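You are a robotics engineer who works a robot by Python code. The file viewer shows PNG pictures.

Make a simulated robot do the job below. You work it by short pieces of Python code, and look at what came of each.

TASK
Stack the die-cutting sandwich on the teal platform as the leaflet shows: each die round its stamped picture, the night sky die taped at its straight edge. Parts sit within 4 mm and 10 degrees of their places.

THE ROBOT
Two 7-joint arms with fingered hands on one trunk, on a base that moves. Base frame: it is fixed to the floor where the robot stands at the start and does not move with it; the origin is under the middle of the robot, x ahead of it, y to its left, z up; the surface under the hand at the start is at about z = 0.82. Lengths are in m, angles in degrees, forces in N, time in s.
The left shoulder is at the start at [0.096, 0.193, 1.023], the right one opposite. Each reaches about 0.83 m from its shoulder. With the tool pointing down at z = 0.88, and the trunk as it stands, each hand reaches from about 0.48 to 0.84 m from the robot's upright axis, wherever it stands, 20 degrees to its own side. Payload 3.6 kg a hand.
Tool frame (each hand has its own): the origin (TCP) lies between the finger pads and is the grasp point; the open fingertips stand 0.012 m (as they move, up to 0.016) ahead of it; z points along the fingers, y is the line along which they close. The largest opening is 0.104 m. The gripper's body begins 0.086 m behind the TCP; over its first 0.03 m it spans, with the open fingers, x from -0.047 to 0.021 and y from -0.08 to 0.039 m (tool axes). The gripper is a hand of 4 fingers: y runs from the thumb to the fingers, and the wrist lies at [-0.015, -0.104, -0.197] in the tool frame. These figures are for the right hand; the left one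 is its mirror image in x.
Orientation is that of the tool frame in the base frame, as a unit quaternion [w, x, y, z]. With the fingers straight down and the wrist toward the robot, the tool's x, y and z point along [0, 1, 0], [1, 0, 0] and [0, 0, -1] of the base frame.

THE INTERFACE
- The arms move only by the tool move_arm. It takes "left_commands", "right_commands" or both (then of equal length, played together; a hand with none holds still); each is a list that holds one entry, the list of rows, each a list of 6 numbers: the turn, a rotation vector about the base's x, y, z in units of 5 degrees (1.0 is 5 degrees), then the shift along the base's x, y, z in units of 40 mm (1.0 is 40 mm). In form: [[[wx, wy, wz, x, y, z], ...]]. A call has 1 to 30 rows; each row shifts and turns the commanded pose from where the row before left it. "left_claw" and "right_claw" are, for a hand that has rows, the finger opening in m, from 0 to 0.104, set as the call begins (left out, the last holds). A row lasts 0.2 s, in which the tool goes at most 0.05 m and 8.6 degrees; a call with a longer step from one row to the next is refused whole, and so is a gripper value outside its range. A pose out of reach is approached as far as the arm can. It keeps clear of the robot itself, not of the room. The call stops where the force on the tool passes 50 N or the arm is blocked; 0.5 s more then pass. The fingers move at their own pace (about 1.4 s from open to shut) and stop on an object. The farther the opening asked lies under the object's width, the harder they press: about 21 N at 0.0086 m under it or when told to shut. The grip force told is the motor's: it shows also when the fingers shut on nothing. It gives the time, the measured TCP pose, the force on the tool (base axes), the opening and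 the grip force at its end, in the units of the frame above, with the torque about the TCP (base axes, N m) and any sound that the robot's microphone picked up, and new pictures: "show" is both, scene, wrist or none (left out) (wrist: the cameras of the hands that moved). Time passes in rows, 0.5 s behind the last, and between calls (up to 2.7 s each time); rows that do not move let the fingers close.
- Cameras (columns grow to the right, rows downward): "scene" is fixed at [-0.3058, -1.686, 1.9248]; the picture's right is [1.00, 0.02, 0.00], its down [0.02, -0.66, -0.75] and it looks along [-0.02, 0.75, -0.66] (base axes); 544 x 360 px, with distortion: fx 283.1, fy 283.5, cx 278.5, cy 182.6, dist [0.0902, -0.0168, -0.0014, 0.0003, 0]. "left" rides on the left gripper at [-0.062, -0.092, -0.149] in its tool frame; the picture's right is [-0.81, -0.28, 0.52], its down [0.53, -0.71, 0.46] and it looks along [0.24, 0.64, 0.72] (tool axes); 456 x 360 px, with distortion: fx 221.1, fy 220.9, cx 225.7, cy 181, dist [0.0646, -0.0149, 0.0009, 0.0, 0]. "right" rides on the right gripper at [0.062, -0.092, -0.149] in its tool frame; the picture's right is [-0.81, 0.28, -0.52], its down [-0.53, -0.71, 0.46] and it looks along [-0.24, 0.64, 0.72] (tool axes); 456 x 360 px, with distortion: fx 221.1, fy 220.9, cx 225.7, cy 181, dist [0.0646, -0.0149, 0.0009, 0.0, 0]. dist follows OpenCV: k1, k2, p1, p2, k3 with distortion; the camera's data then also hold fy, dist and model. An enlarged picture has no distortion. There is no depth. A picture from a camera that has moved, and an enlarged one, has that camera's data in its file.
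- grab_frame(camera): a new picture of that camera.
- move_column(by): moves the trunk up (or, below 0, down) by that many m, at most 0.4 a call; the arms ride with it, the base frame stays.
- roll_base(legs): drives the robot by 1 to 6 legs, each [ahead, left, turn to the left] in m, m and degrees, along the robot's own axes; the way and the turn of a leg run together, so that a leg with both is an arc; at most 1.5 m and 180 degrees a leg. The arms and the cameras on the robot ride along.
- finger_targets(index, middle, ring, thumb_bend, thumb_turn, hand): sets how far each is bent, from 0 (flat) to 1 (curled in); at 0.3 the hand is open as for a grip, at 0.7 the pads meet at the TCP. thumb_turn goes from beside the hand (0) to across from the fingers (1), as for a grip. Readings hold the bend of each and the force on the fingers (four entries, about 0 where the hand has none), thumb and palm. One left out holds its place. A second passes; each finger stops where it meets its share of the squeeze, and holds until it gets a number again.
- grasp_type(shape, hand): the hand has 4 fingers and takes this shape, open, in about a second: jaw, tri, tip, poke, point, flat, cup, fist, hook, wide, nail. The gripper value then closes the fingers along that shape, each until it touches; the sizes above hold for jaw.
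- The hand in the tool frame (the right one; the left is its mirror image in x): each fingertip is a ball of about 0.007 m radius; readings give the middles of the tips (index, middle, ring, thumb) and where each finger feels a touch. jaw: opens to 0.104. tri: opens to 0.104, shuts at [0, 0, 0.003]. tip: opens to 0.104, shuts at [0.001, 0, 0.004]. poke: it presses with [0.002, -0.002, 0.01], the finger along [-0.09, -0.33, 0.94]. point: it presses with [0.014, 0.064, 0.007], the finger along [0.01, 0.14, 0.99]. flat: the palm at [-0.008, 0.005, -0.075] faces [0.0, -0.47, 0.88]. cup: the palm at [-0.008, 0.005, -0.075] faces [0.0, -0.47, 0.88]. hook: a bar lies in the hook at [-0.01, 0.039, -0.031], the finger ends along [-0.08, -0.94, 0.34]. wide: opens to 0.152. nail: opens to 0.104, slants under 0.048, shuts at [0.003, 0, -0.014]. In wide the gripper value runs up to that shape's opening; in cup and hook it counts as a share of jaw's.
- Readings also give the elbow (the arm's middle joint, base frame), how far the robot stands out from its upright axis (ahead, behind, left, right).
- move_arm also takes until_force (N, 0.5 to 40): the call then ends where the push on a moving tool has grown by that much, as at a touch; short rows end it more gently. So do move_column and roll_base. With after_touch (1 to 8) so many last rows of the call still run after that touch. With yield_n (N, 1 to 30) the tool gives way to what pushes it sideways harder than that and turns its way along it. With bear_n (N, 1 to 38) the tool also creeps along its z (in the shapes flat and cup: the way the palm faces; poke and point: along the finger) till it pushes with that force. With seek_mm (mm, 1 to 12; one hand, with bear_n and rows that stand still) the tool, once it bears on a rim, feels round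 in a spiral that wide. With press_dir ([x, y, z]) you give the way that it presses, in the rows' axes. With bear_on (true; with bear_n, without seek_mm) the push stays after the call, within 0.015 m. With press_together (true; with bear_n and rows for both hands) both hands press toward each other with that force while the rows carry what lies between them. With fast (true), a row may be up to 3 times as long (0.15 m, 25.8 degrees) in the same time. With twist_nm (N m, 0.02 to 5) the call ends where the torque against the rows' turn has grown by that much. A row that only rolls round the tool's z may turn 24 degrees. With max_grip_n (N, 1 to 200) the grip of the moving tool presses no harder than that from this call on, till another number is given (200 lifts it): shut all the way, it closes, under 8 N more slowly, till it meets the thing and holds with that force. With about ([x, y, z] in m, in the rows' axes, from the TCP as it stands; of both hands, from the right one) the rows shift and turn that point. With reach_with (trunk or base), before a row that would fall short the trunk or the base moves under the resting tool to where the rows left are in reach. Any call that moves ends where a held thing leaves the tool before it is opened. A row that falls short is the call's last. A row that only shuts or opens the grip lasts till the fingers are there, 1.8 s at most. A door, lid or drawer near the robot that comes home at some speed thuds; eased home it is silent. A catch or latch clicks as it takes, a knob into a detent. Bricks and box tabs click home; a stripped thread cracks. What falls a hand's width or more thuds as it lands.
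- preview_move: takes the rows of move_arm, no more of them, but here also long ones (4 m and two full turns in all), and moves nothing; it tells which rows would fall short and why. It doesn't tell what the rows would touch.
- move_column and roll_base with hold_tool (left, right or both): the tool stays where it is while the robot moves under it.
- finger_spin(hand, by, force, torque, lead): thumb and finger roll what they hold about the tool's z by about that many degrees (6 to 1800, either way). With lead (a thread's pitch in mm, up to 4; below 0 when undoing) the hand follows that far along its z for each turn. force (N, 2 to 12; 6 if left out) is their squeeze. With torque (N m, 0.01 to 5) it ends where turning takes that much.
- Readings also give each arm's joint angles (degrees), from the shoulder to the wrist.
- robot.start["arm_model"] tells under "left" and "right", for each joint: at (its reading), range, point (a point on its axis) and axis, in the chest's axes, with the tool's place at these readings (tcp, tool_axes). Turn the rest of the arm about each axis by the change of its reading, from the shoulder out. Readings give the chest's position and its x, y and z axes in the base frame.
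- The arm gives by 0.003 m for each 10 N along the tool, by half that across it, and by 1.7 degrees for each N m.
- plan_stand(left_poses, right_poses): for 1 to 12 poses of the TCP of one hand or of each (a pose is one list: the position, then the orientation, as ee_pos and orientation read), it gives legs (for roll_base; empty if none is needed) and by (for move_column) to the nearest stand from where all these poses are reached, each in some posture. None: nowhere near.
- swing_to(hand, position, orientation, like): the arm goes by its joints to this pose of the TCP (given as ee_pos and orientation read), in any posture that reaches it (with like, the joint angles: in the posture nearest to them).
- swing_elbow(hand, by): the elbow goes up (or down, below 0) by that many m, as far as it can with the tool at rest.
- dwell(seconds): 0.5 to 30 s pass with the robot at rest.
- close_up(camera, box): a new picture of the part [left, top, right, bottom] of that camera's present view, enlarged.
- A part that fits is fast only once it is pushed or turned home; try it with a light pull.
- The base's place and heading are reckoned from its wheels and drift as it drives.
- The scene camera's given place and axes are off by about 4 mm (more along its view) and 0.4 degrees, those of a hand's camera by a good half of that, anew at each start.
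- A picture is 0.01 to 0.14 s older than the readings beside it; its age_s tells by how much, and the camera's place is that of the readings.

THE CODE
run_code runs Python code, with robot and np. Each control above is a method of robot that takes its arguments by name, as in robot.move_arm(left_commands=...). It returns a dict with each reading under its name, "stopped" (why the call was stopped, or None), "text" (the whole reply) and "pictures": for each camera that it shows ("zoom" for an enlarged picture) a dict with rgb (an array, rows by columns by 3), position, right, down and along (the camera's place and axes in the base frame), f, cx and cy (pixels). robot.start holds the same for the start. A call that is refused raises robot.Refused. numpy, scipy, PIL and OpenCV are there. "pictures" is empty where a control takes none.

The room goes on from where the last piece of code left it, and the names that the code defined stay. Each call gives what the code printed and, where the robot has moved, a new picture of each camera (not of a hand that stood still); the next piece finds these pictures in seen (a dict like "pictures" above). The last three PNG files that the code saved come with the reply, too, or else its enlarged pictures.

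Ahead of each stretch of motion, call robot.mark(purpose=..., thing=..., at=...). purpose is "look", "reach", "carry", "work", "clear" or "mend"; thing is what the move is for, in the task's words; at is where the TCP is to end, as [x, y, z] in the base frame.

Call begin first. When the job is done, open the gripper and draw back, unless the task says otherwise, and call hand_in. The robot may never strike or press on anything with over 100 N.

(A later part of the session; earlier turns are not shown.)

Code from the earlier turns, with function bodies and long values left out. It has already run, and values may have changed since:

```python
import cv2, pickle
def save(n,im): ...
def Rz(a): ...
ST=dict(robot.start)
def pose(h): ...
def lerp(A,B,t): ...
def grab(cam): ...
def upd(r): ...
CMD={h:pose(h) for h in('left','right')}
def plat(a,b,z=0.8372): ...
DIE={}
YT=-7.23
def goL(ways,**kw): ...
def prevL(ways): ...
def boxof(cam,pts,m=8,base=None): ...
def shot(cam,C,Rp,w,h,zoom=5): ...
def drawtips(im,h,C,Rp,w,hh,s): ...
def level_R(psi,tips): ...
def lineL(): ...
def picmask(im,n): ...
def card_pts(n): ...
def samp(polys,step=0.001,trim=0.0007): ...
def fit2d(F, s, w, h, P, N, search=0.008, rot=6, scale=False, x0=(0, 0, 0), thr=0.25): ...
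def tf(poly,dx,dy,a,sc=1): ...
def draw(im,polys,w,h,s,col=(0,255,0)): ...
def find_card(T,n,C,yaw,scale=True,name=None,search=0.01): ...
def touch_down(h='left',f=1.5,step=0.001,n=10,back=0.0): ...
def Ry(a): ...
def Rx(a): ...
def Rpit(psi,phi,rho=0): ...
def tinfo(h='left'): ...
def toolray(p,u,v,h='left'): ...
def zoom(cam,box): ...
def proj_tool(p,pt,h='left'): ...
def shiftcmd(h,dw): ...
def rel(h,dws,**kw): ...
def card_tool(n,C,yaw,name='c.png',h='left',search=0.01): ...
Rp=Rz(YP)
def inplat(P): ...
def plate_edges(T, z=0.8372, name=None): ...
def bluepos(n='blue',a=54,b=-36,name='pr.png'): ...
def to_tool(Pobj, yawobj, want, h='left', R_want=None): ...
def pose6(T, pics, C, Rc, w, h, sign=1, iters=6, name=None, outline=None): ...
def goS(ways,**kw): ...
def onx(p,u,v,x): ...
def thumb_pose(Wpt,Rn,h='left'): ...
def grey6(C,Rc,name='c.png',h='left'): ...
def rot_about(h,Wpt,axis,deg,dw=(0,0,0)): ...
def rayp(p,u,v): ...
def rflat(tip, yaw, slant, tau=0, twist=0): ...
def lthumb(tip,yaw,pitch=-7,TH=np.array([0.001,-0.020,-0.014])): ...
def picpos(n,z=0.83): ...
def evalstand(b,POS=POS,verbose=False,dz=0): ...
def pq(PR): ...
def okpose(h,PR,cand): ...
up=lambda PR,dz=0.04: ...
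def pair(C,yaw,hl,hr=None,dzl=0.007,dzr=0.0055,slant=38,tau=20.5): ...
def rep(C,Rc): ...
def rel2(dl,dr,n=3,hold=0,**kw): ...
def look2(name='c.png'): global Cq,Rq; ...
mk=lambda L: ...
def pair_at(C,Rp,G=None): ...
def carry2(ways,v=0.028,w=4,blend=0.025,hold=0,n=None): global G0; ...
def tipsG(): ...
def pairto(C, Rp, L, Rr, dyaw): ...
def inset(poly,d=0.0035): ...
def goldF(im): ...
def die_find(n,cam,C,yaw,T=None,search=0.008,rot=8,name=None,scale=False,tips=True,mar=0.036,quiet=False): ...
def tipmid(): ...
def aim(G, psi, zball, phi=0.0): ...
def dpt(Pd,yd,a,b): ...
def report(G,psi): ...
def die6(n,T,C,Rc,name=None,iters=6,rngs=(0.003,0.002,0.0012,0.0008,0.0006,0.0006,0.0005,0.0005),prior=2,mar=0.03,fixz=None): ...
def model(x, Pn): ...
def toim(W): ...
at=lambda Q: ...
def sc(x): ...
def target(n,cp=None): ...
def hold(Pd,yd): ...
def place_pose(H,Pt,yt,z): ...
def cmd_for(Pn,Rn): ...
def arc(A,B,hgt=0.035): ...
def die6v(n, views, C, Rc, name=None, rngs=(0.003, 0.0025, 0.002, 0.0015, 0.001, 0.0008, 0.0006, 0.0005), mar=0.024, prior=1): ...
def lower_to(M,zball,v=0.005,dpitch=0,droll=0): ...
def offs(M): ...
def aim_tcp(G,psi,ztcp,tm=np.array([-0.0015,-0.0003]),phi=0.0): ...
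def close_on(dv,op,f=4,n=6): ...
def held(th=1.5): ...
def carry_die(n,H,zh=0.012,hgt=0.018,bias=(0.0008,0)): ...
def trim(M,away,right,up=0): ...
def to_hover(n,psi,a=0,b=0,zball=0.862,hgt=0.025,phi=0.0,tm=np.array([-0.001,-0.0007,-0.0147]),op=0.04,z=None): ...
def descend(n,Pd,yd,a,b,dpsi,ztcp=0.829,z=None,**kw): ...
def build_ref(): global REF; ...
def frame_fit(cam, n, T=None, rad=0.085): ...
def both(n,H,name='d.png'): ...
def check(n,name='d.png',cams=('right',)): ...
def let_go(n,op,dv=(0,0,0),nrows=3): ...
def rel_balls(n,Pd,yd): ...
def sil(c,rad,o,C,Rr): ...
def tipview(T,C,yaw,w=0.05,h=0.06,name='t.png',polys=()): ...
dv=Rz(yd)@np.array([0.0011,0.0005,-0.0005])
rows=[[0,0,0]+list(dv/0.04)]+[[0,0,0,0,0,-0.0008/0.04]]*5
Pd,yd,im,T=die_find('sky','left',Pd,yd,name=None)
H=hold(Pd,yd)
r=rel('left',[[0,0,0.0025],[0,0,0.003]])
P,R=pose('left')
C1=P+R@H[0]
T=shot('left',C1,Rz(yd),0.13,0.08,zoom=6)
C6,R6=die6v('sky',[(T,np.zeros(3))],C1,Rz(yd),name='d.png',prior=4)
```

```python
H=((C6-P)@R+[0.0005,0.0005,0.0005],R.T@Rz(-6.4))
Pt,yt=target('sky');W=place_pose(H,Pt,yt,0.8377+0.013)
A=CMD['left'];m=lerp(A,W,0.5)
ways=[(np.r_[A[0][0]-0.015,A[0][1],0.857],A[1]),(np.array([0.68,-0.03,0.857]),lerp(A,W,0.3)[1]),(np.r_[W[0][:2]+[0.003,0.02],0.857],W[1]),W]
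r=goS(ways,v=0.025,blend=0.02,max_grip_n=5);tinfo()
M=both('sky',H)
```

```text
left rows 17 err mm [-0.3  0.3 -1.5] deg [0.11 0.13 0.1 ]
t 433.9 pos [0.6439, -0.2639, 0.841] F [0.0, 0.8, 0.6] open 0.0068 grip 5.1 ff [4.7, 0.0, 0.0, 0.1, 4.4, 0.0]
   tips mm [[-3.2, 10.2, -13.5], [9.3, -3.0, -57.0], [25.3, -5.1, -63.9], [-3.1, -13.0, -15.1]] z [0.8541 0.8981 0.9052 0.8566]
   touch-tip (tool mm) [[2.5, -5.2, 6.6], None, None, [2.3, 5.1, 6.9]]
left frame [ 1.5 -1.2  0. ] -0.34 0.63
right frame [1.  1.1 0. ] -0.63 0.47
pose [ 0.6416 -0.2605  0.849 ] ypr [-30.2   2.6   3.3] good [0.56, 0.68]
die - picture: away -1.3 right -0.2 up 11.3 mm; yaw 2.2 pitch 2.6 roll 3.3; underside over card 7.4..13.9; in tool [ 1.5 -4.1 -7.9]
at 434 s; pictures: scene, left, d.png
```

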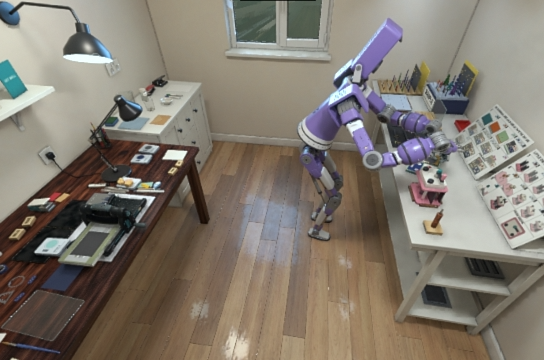

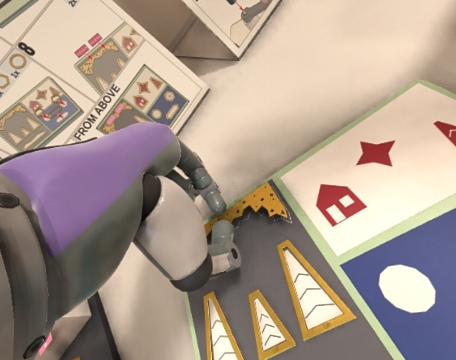

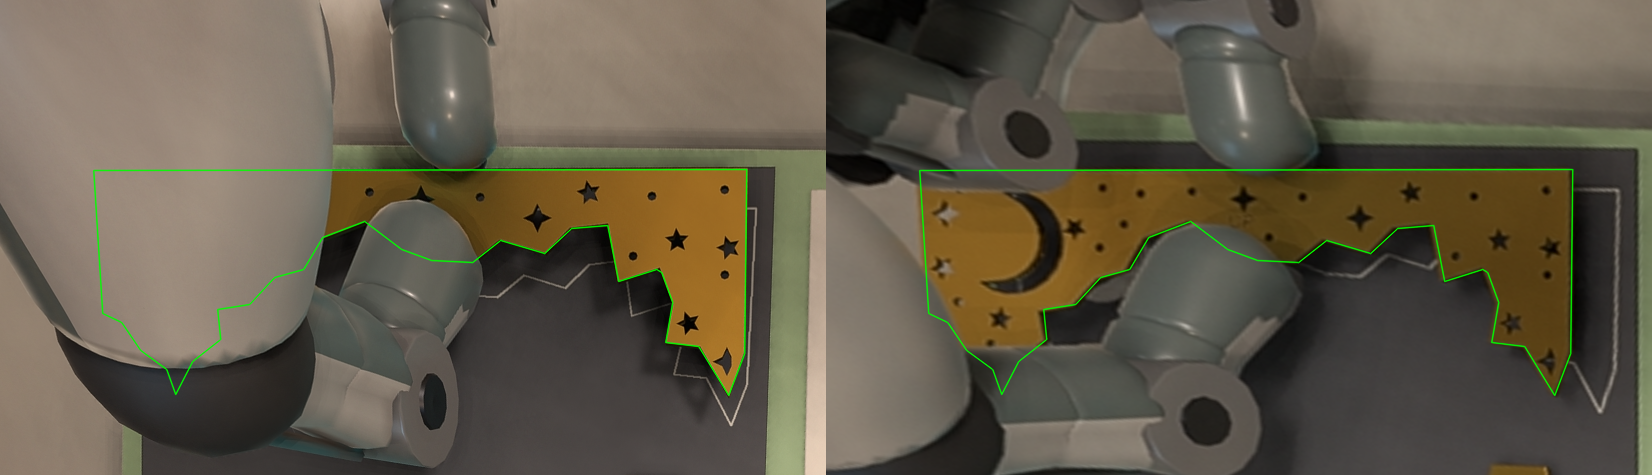

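```python
M['Pt']=M['Pt']+Rz(M['yt'])@[-0.0007,0,0]
lower_to(M,0.8377+0.0098,dpitch=-2.0,droll=-3.0);e=offs(M)
M=both('sky',M['H'])
```

```text
left rows 4 err mm [-0.   0.8 -1. ] deg [-0.15 -0.01 -0.11]
die - picture now: away -0.1 right -0.6 up 4.3; balls over card 10.3 11.8 [-0.6, 0.8, -0.4] [4.6, 0.0, 0.0, 0.0, 4.5, 0.0]
left frame [1.6 0.  0. ] -0.18 0.67
right frame [1.  1.1 0. ] -0.68 0.46
pose [ 0.6431 -0.2601  0.8413] ypr [-32.3   0.7   0.2] good [0.55, 0.71]
die - picture: away -0.4 right -0.1 up 3.6 mm; yaw -0.0 pitch 0.7 roll 0.2; underside over card 2.7..3.3; in tool [ 2.4 -3.7 -7.1]
at 435 s; pictures: scene, left, d.png
```

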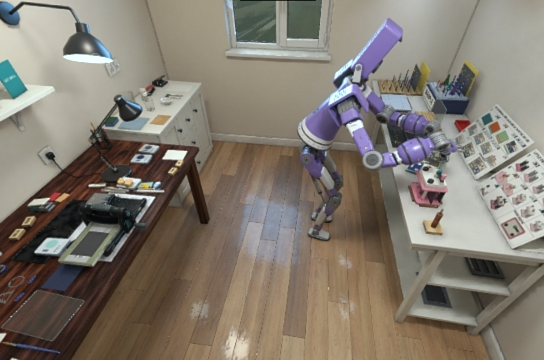

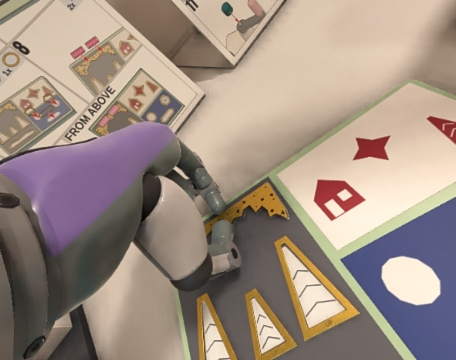

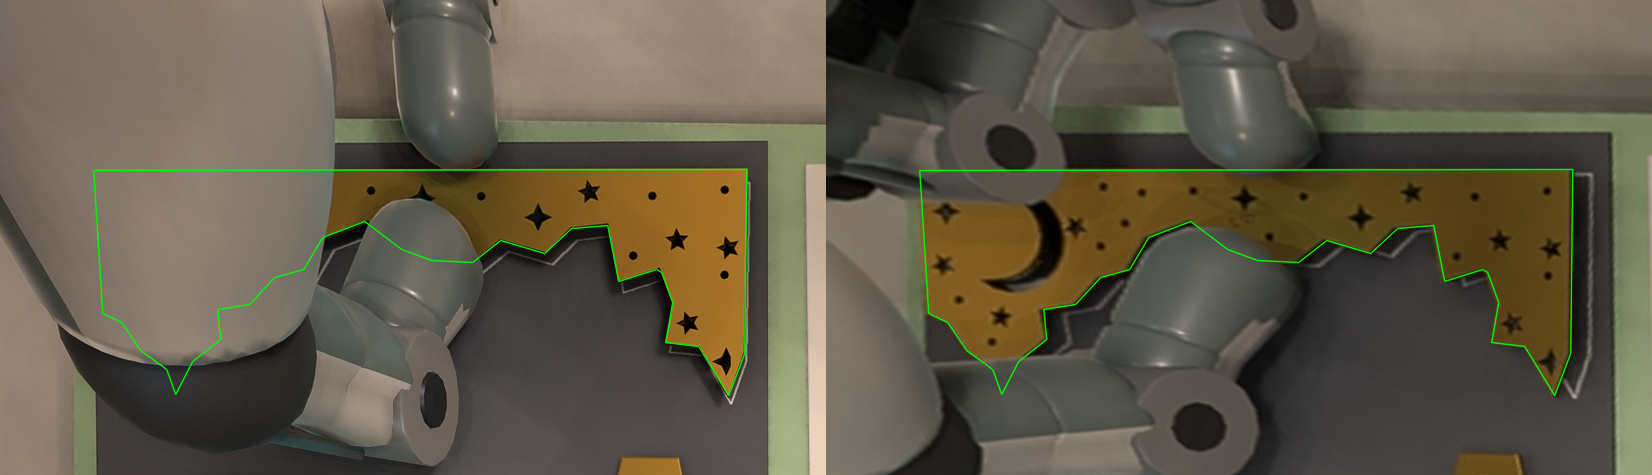

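```python
let_go('sky',0.015,(0,0,0),nrows=4)
check('sky',cams=('left','right'))
```

```text
t 436.7 pos [0.6445, -0.2644, 0.8345] F [0.9, -0.6, -0.4] open 0.0152 grip 0.1 ff [0.1, 0.0, 0.0, 0.0, 0.0, 0.0]
   tips mm [[-3.2, 15.5, -14.0], [9.1, -3.8, -47.8], [25.2, -6.7, -55.9], [-1.4, -15.8, -15.3]] z [0.8487 0.8818 0.8891 0.8497]
   touch-tip (tool mm) [None, None, None, None]
sky left lies: away -0.6 right -0.2 yaw 0.3 (frame fit 0.66)
sky right lies: away -0.8 right -0.2 yaw 0.5 (frame fit 0.50)
at 437 s; pictures: scene, left, d.png
```

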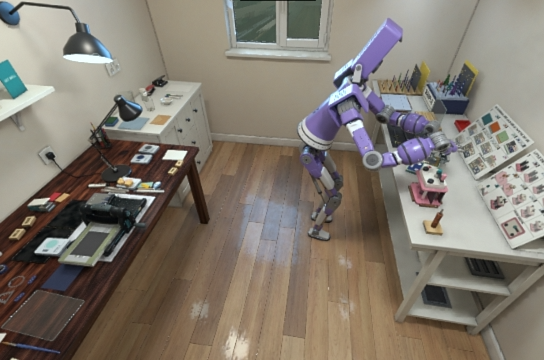

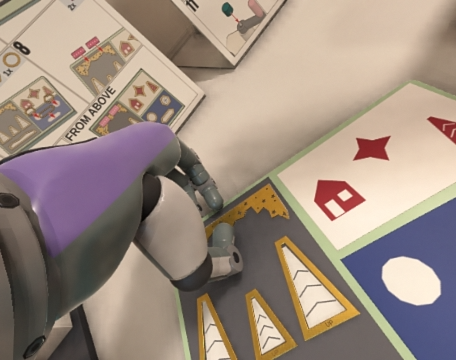

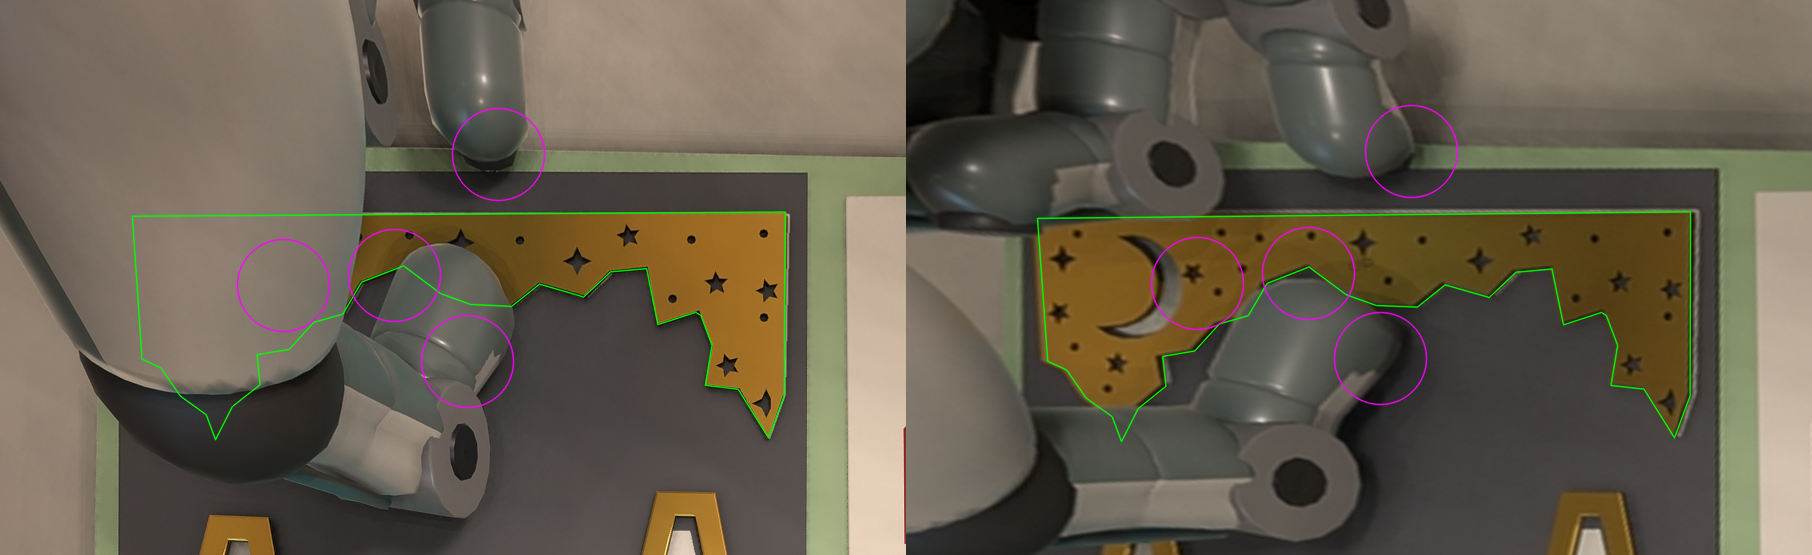

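```python
C=to_hover('small2',YT-4,0.8,2.0,op=0.039,hgt=0.028)
Pd,yd,im,T=die_find('small2','left',C,YT,name='d.png');tinfo()
TP=shot('right',plat(0,0,0.8372),Rp,0.27,0.2,zoom=6);print(plate_edges(TP,name='pe.png'))
```

```text
left rows 11 err mm [-1.  -1.6 -1.3] deg [ 0.06 -0.25 -0.38]
small2 left found [ 0.4735 -0.0475  0.8362] yaw -6.90 scale 1.0000 good 0.48
t 439.9 pos [0.4756, -0.0483, 0.846] F [0.4, -0.3, 0.3] open 0.0395 grip 0.0 ff [0.0, 0.1, 0.0, 0.0, 0.1, 0.0]
   tips mm [[-2.1, 26.5, -14.1], [8.8, -3.9, -47.3], [25.2, -6.7, -55.9], [-1.5, -27.7, -15.5]] z [0.8602 0.8933 0.9019 0.8614]
   touch-tip (tool mm) [None, None, None, None]
{'left': (-115.4, 46, 0.55), 'near': (-77.8, 92, -0.55), 'far': (75.8, 78, -0.54)}
at 440 s; pictures: scene, left, d.png, pe.png
```

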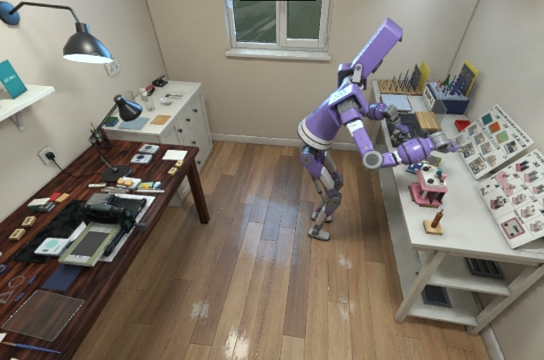

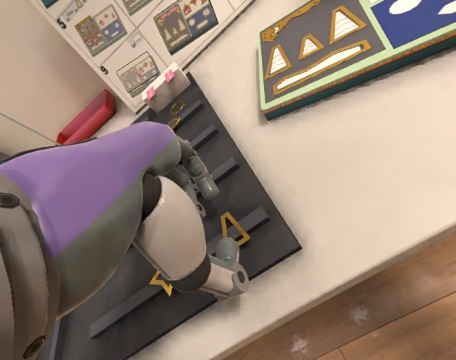

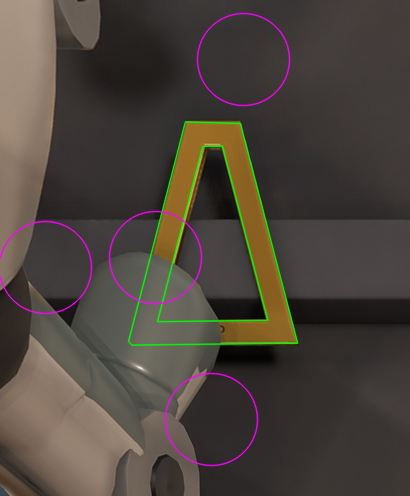

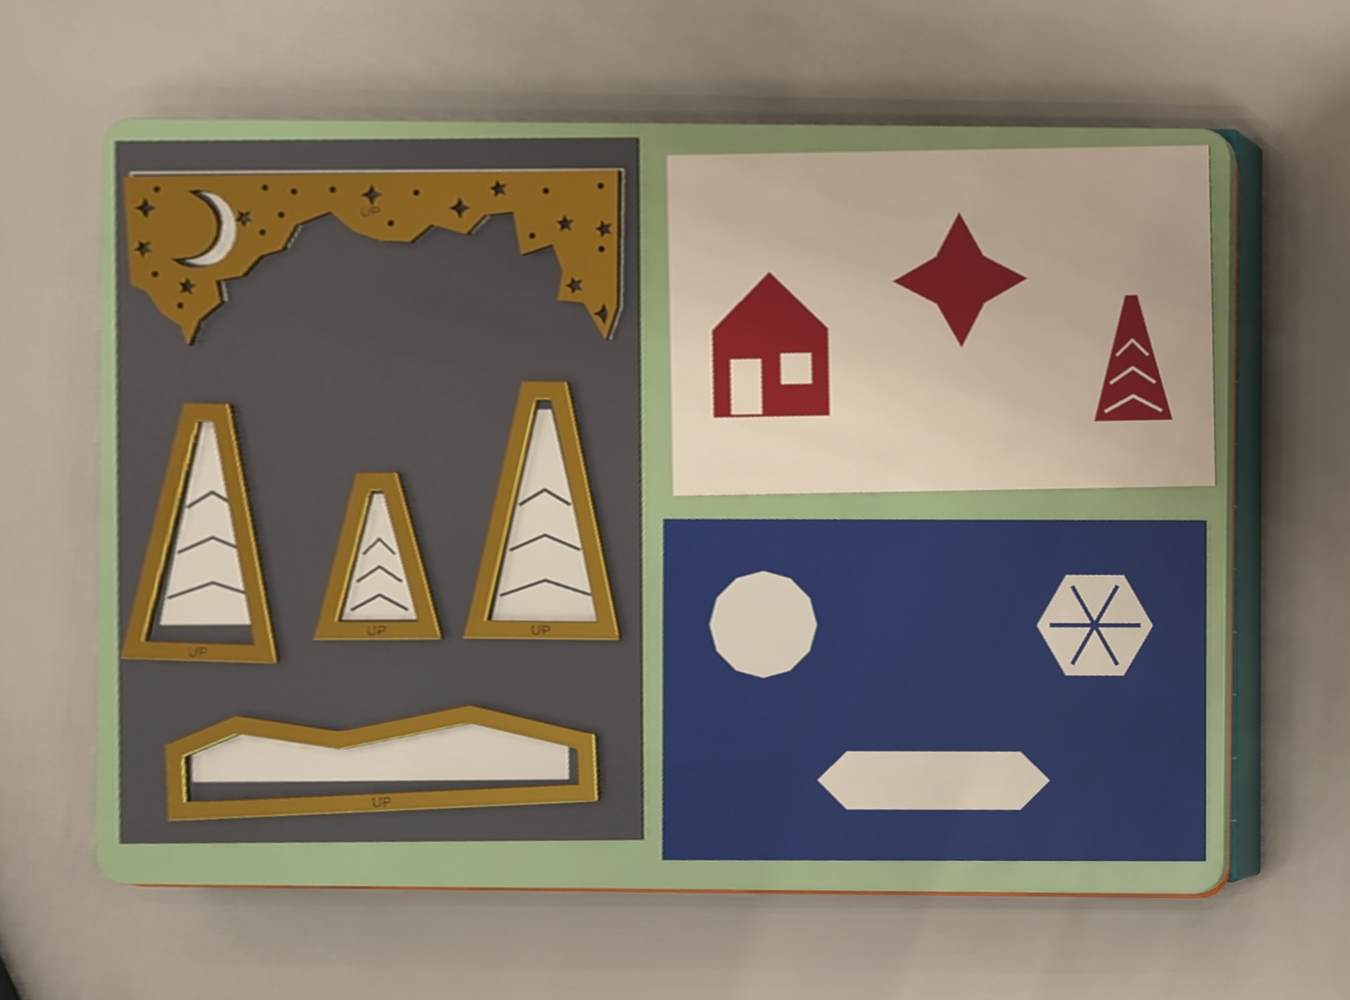

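```python
Pd,yd,e=descend('small2',Pd,yd,0.6,2.0,-4,ztcp=0.8278)
tipview(T if False else shot('left',Pd,Rz(yd),0.05,0.08,zoom=6),Pd,yd,0.045,0.07,polys=[DIE['small2']['poly']]);
```

```text
left rows 5 err mm [-0.6  0.4 -1.6] deg [0.18 0.15 0.13]
small2 left found [ 0.4721 -0.0468  0.8362] yaw -6.95 scale 1.0000 good 0.60
balls mid - target: along 1.6 left 1.7 mm; ball z 0.8414 0.8432; axis yaw -11.0 (want -10.9); sep 54.2
t 441.3 pos [0.4767, -0.0446, 0.8275] F [0.6, -0.1, -0.5] open 0.0395 grip 0.1 ff [0.0, 0.0, 0.1, 0.0, 0.0, 0.0]
   tips mm [[-2.1, 26.5, -14.1], [8.8, -3.9, -47.3], [25.2, -6.7, -55.9], [-1.5, -27.7, -15.5]] z [0.8414 0.8748 0.8835 0.8432]
   touch-tip (tool mm) [None, None, None, None]
at 441 s; pictures: scene, left, d.png, t.png
```

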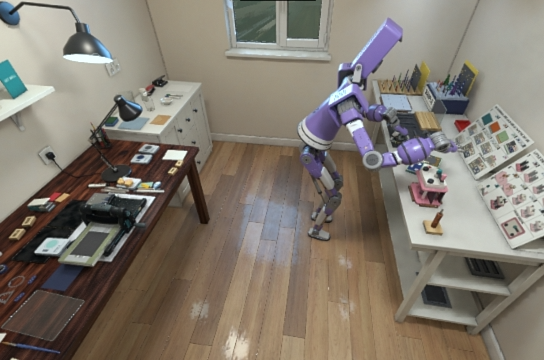

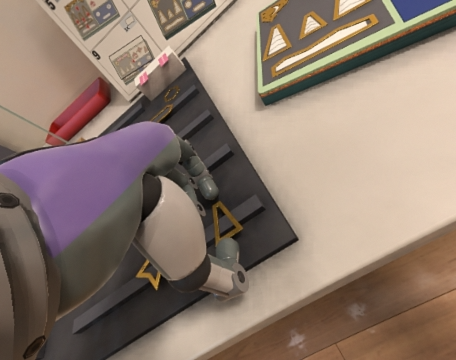

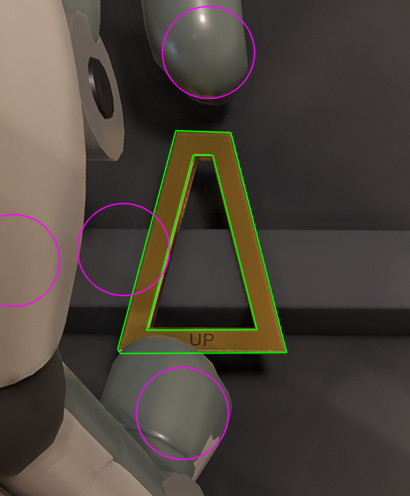

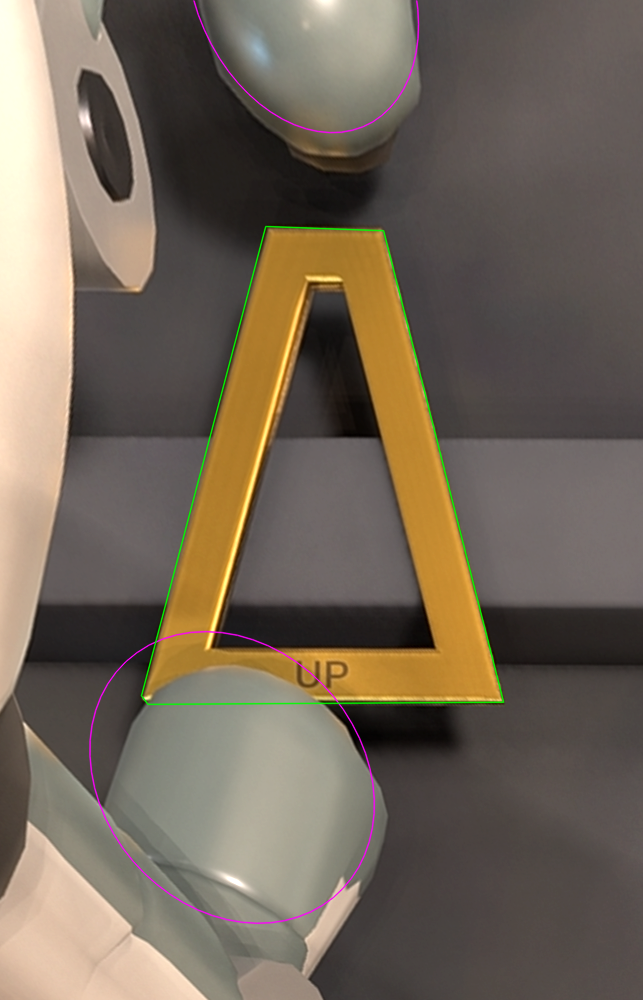

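```python
close_on(Rz(yd)@np.array([0.0,-0.0006,0]),0.012,3.5,6)
Pd,yd,im,T=die_find('small2','left',Pd,yd,name='t.png');H=hold(Pd,yd);print(np.round(H[0]*1000,1),held())
assert held()
H=(H[0]+[0,0,0.0012],H[1])
Pt,yt=target('small2');prevL([(CMD['left'][0]+[0,0,0.03],CMD['left'][1]),place_pose(H,Pt,yt,0.86),place_pose(H,Pt,yt,0.84)])
```

```text
t 443.3 pos [0.476, -0.0461, 0.8273] F [-0.3, -0.3, 0.2] open 0.0281 grip 3.4 ff [5.0, 0.0, 0.1, 0.0, 4.1, 0.0]
   tips mm [[-2.6, 18.8, -13.3], [8.6, -3.3, -53.7], [25.2, -5.5, -61.0], [-2.2, -24.3, -15.0]] z [0.8405 0.881  0.8883 0.8424]
   touch-tip (tool mm) [[2.8, -5.1, 4.5], None, None, [-2.5, 6.0, 5.8]]
small2 left found [ 0.473  -0.0466  0.8362] yaw -8.29 scale 1.0000 good 0.44
[-1.  -2.9 -8.9] True
every row is in reach
at 443 s; pictures: scene, left, t.png
```

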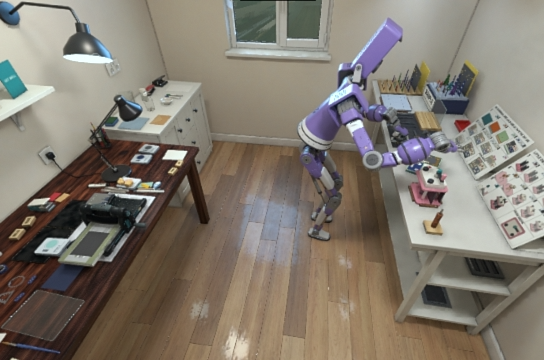

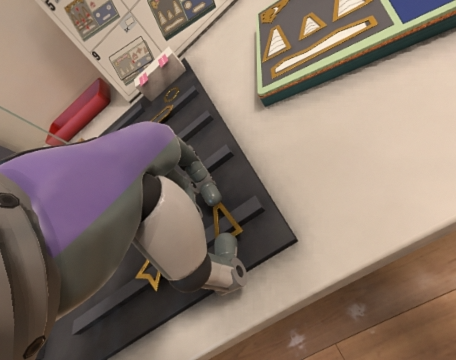

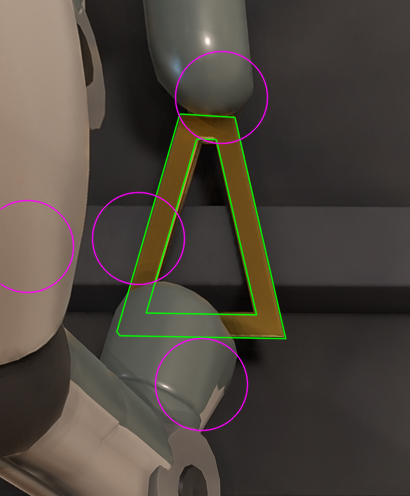

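```python
carry_die('small2',H,zh=0.013,hgt=0.015)
M=both('small2',H)
```

```text
left rows 13 err mm [ 0.4 -0.1 -0.7] deg [-0.01  0.18  0.03]
t 447.0 pos [0.539, -0.3724, 0.8423] F [0.1, 0.4, -0.2] open 0.0248 grip 3.6 ff [4.8, 0.0, 0.0, 0.0, 10.2, 0.1]
   tips mm [[-3.4, 18.6, -13.8], [8.6, -3.3, -53.7], [25.2, -5.5, -61.0], [-2.2, -21.7, -14.1]] z [0.856  0.896  0.9033 0.8566]
   touch-tip (tool mm) [[2.0, -2.6, 6.7], None, None, [-0.7, 2.8, 6.1]]
left frame [ 0.4 -0.1  0. ] -0.02 0.43
right frame [0.2 1.1 0. ] 0.17 0.34
pose [ 0.535  -0.3717  0.848 ] ypr [-27.1   2.3  -8.5] good [0.71, 0.71]
die - picture: away -0.9 right 0.2 up 10.3 mm; yaw 4.2 pitch 2.3 roll -8.5; underside over card 8.4..12.2; in tool [-1.6 -3.8 -5.7]
at 447 s; pictures: scene, left, d.png
```

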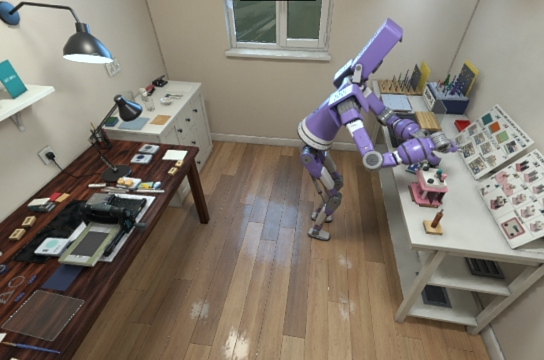

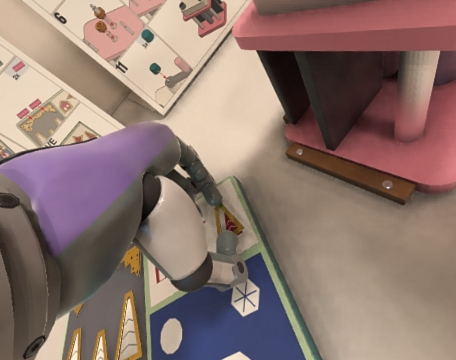

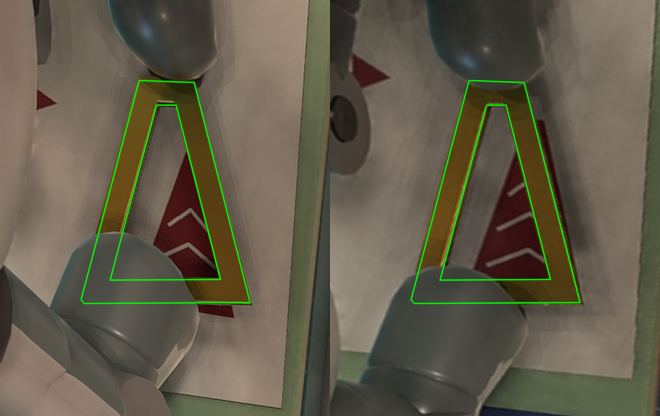

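```python
def lower_to(M,zball,v=0.005,dpitch=0,droll=0,bias=(0,0),**kw):
    P,R=pose('left');C=M['C'];yd=np.degrees(np.arctan2(M['R'][1,0],M['R'][0,0]))
    dR=Rz(M['yt'])@Ry(dpitch)@Rx(droll)@Rz(-yd);Rn=dR@R;Pn=M['Pt']+Rz(M['yt'])@[bias[0]/1000,-bias[1]/1000,0]-Rn@M['H'][0]
    tp=np.array(ST['left_fingertips']);t=tp@Rn.T+Pn;low=min(t[0,2],t[3,2]-0.0007);Pn[2]+=zball-low
    r=goS([cmd_for(Pn,Rn)],v=v,hold=1,**kw);return Pn,Rn
lower_to(M,0.8377+0.0102,droll=4,bias=(1.0,-0.6),max_grip_n=2.5);e=offs(M)
M=both('small2',M['H'])
```

```text
left rows 4 err mm [ 0.8  0.8 -1.2] deg [ 0.19  0.09 -0.11]
die - picture now: away 0.9 right -1.5 up 2.1; balls over card 9.6 11.3 [-0.2, -0.8, 0.0] [3.1, 0.0, 0.0, 0.1, 9.6, 0.0]
left frame [1.9 1.7 0. ] 0.15 0.34
right frame [0.2 1.5 0. ] 0.34 0.31
pose [ 0.5384 -0.3719  0.8412] ypr [-31.8   2.2  -4. ] good [0.72, 0.67]
die - picture: away 0.7 right 0.5 up 3.5 mm; yaw -0.6 pitch 2.2 roll -4.0; underside over card 1.9..4.4; in tool [-1.5 -2.5 -7.1]
at 448 s; pictures: scene, left, d.png
```

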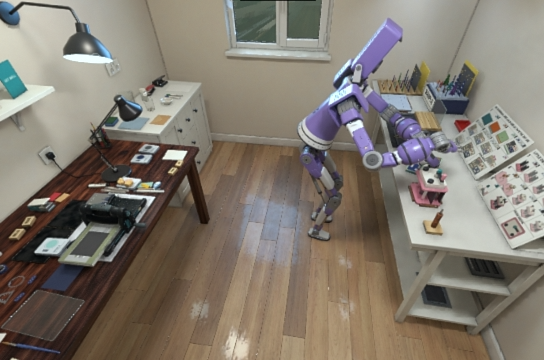

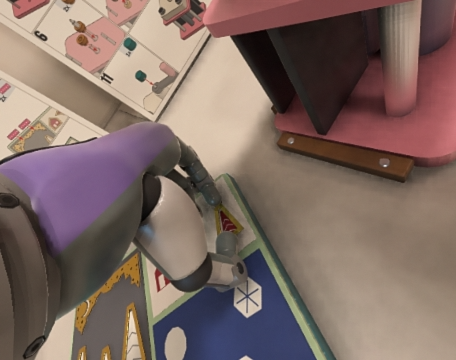

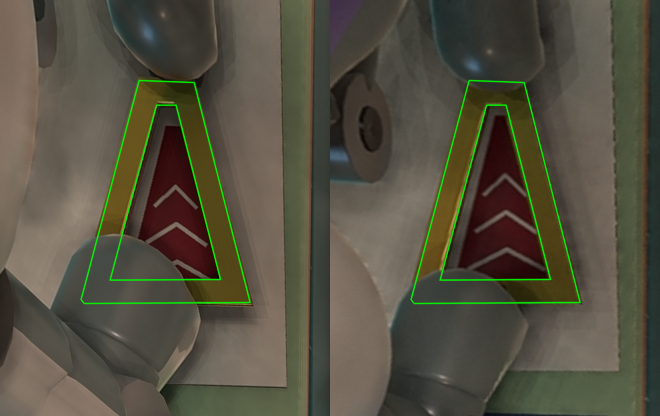

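```python
let_go('small2',0.031,(1.3,-0.6,0),nrows=6)
check('small2',cams=('left','right'))
```

```text
t 449.5 pos [0.5413, -0.3711, 0.8343] F [0.7, 0.3, 0.6] open 0.0309 grip 0.1 ff [0.1, 0.0, 0.0, 0.1, 6.4, 0.0]
   tips mm [[-1.9, 22.5, -13.0], [9.5, -4.4, -53.1], [25.2, -5.5, -61.0], [-2.6, -26.1, -14.0]] z [0.8468 0.888  0.8969 0.8485]
   touch-tip (tool mm) [None, None, None, [0.6, 5.3, 7.0]]
small2 left lies: away -0.2 right -2.7 yaw -1.1 (frame fit 0.37)
small2 right lies: away -1.6 right -2.9 yaw -1.5 (frame fit 0.33)
at 450 s; pictures: scene, left, d.png
```

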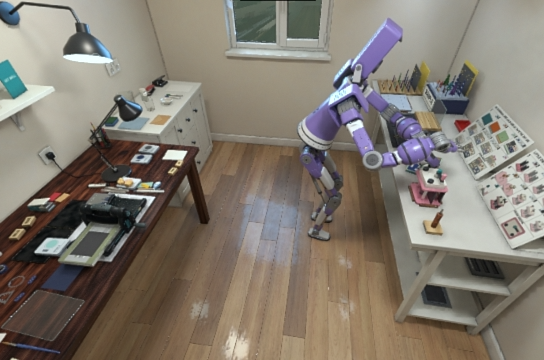

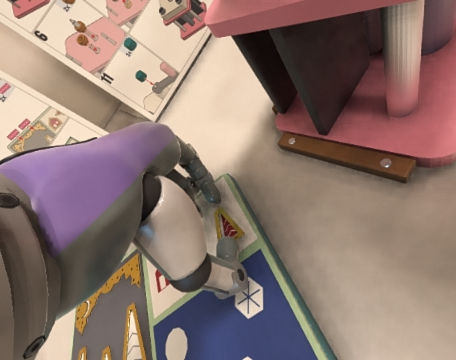

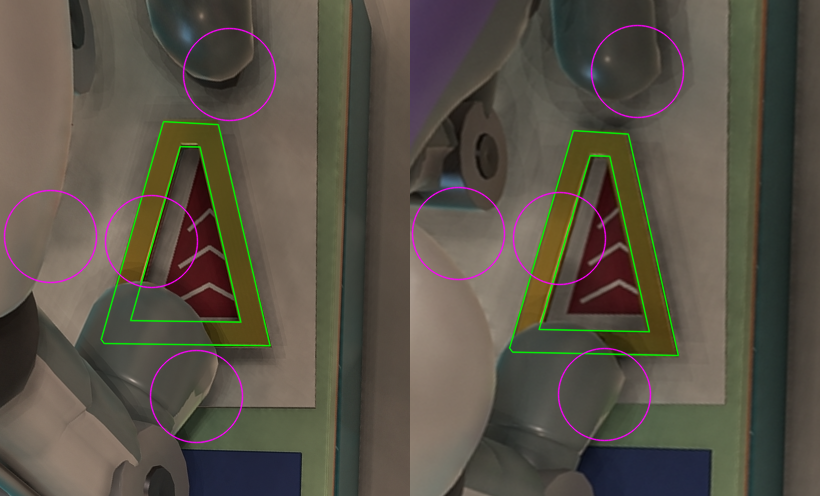

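```python
M=both('small2',(M['H'][0]+[0,-0.003,0],M['H'][1]))
r=rel('left',[Rz(M['yt'])@np.array([-0.4-M['e'][0],M['e'][1]+0.5,0])*0.0008]+[[0,0,0]]*4);tinfo()
check('small2',cams=('left','right'))
```

```text
left frame [0.8 1.7 0. ] 0.3 0.37
right frame [0.4 1.4 0. ] 0.4 0.33
pose [ 0.536  -0.3682  0.8413] ypr [-32.    0.8  -3.8] good [0.76, 0.71]
die - picture: away -2.3 right -1.5 up 3.6 mm; yaw -0.9 pitch 0.8 roll -3.8; underside over card 2.4..4.1; in tool [-0.5 -6.1 -7. ]
t 450.8 pos [0.5425, -0.3734, 0.8349] F [-0.1, 0.6, -0.4] open 0.0317 grip 0.1 ff [0.0, 0.0, 0.0, 0.1, 0.0, 0.1]
   tips mm [[-1.9, 22.9, -13.5], [9.2, -4.3, -46.7], [24.8, -7.2, -56.1], [-1.9, -22.6, -14.4]] z [0.8479 0.8822 0.8927 0.8495]
   touch-tip (tool mm) [None, None, None, None]
small2 left lies: away 0.4 right -1.8 yaw 0.7 (frame fit 0.26)
small2 right lies: away 0.7 right -1.9 yaw 0.6 (frame fit 0.33)
at 451 s; pictures: scene, d.png
```

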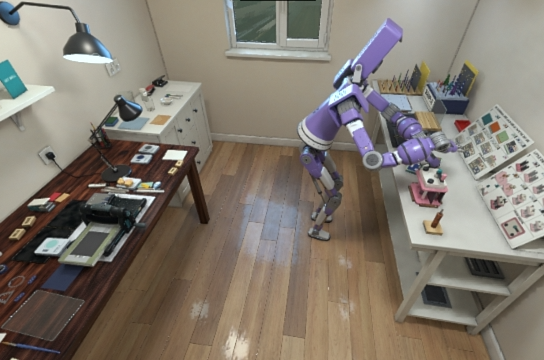

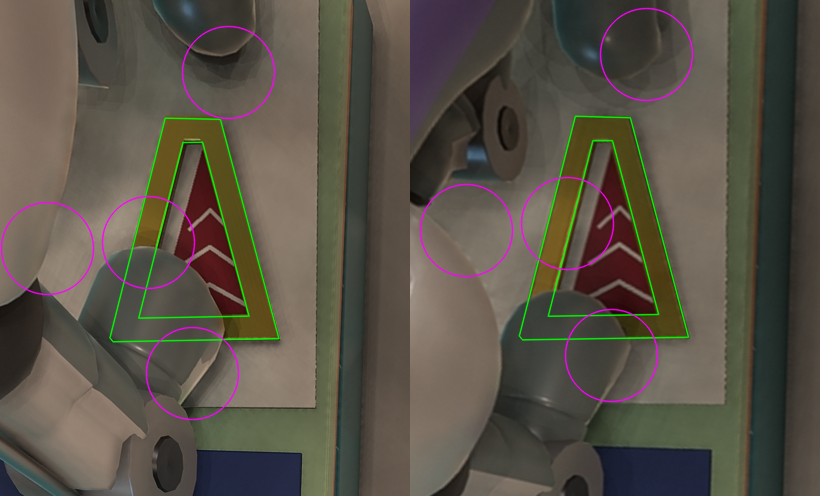

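```python
P,R=pose('left');Pt,yt=target('small2');C1=Pt+Rz(yt)@[0.002,0.003,0.001]
M=both('small2',((C1-P)@R,R.T@Rz(yt)))
```

```text
left frame [3.2 0.1 0. ] 0.4 0.25
right frame [0.4 1.3 0. ] 0.36 0.33
pose [ 0.5399 -0.3719  0.8381] ypr [-30.4  -0.4  -2.8] good [0.69, 0.73]
die - picture: away 0.7 right -2.0 up 0.4 mm; yaw 0.6 pitch -0.4 roll -2.8; underside over card -0.9..0.3; in tool [-0.2 -3.  -3.2]
at 451 s; pictures: d.png
```

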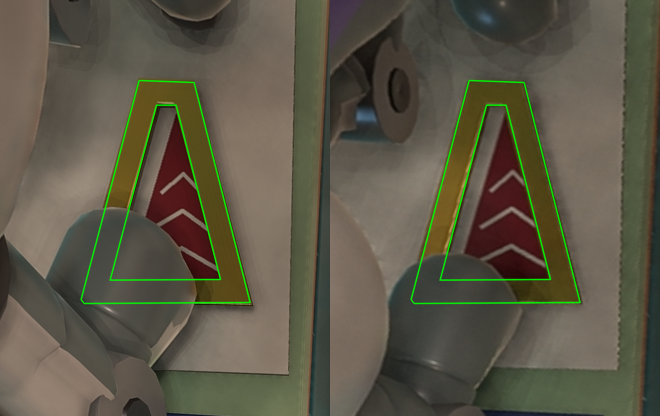

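```python
C=to_hover('star',YT-32,0,0,op=0.027,hgt=0.025)
Pd,yd,im,T=die_find('star','left',C,YT,name='d.png');tinfo()
check('small2',name='c.png')
```

```text
left rows 14 err mm [-0.2  1.6 -0.4] deg [-0.15  0.05  0.16]
star left found [0.487  0.0246 0.8362] yaw -6.66 scale 1.0000 good 0.45
t 454.6 pos [0.4884, 0.0277, 0.8469] F [0.2, 0.0, 0.4] open 0.0283 grip 0.1 ff [0.0, 0.0, 0.1, 0.0, 0.0, 0.0]
   tips mm [[-1.3, 20.5, -14.0], [9.2, -4.3, -46.7], [24.8, -7.2, -56.1], [-1.9, -21.1, -15.4]] z [0.8609 0.8936 0.9029 0.8623]
   touch-tip (tool mm) [None, None, None, None]
small2 right lies: away 0.6 right -2.0 yaw 0.8 (frame fit 0.80)
at 455 s; pictures: scene, left, d.png, c.png
```

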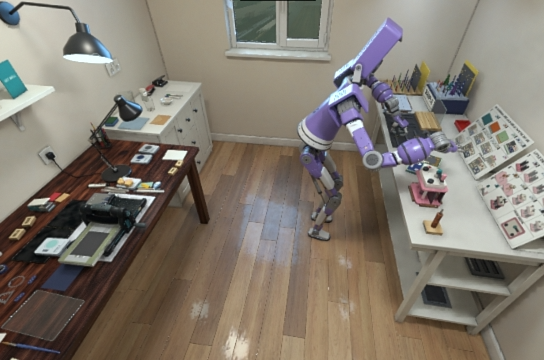

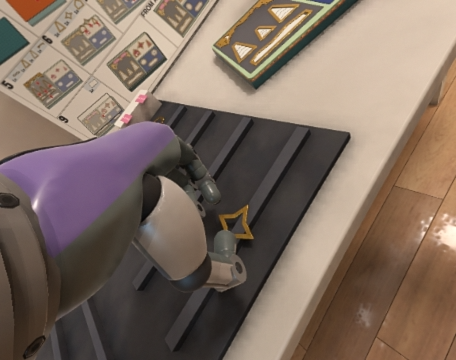

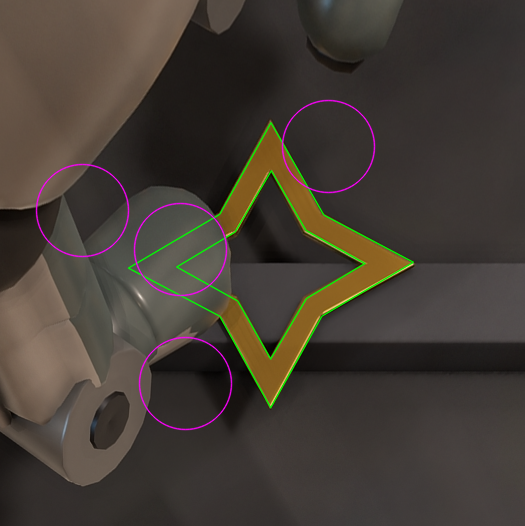

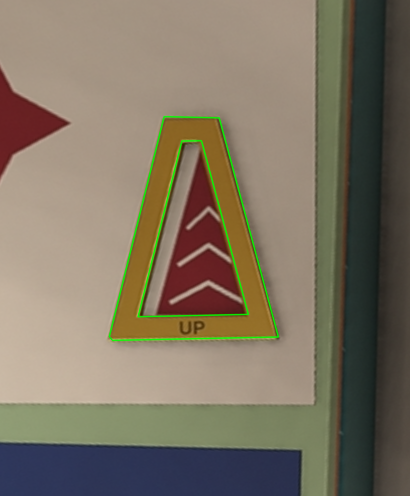

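```python
ps=yd-45;G=Pd+Rz(ps)@[-0.0022,0,0]
r=goS([aim_tcp(G,ps,0.8328,tm=np.array([-0.002,-0.0006]),phi=0.5)],v=0.006,hold=1,left_claw=0.0245)
Pd,yd,im,T=die_find('star','left',Pd,yd,name=None);q=rel_balls('star',Pd,ps);tinfo()
tipview(T,Pd,ps,0.05,0.07,polys=[tf(DIE['star']['poly'],0,0,yd-ps,1)]);
```

```text
left rows 5 err mm [0.1 1.  0. ] deg [-0.17  0.14  0.1 ]
star left found [0.4866 0.0232 0.8362] yaw -6.82 scale 1.0000 good 0.46
index at right -1.1 away 17.5 z 0.8468; thumb right -1.7 away -21.8 z 0.8482
t 455.9 pos [0.4878, 0.0265, 0.8332] F [1.2, -0.4, -0.4] open 0.0251 grip 0.0 ff [0.0, 0.1, 0.1, 0.1, 0.0, 0.1]
   tips mm [[-1.9, 19.2, -13.8], [9.2, -4.3, -46.7], [24.8, -7.2, -56.1], [-1.3, -20.1, -14.8]] z [0.8468 0.8799 0.8893 0.8482]
   touch-tip (tool mm) [None, None, None, None]
at 456 s; pictures: scene, left, t.png
```

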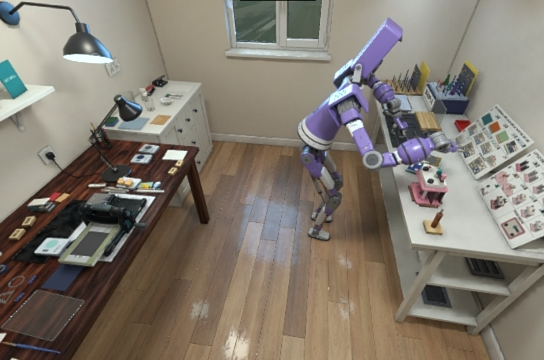

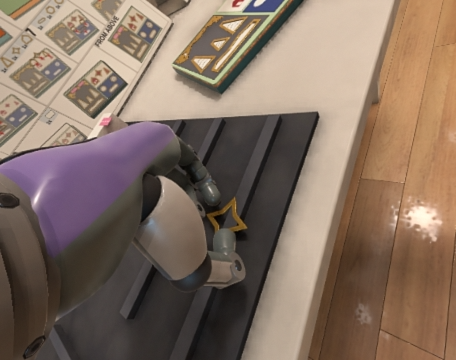

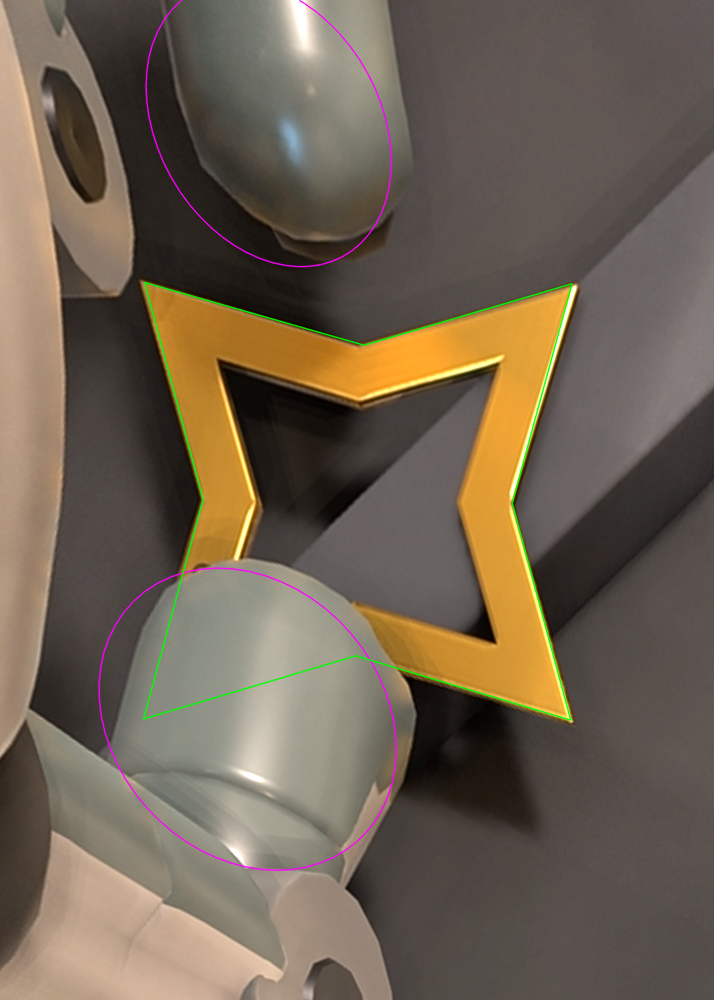

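```python
def land(dv,f=1.5,n=7):
    rows=[[0,0,0]+list(np.array(dv)/0.04)]+[[0,0,0,0,0,-0.0008/0.04]]*n
    r=upd(robot.move_arm(left_commands=[rows],until_force=f));print(r['stopped'])
    CMD['left']=(pose('left')[0],CMD['left'][1]);tinfo()
land(Rz(ps)@np.array([-0.0012,0.0005,-0.001]),n=6)
Pd,yd,im,T=die_find('star','left',Pd,yd,name=None);q=rel_balls('star',Pd,ps)
tipview(T,Pd,ps,0.05,0.07,polys=[tf(DIE['star']['poly'],0,0,yd-ps,1)]);
```

```text
stopped in row 7 (left hand): the force on the tool changed by as much as was asked; the commanded pose now lies on the row's line, as far along as the tool got
t 457.8 pos [0.4865, 0.0273, 0.828] F [0.5, -0.1, 1.6] open 0.0245 grip 0.0 ff [0.0, 0.0, 0.1, 0.1, 1.6, 0.0]
   tips mm [[-1.9, 19.2, -13.8], [9.2, -4.3, -46.7], [24.8, -7.2, -56.1], [-1.3, -20.1, -14.8]] z [0.8416 0.8747 0.8841 0.843 ]
   touch-tip (tool mm) [None, None, None, [3.4, 4.4, 6.3]]
star left found [0.4879 0.0236 0.8362] yaw -7.07 scale 1.0000 good 0.55
index at right 0.7 away 15.6 z 0.8416; thumb right 0.0 away -23.7 z 0.8430
at 458 s; pictures: scene, left, t.png
```

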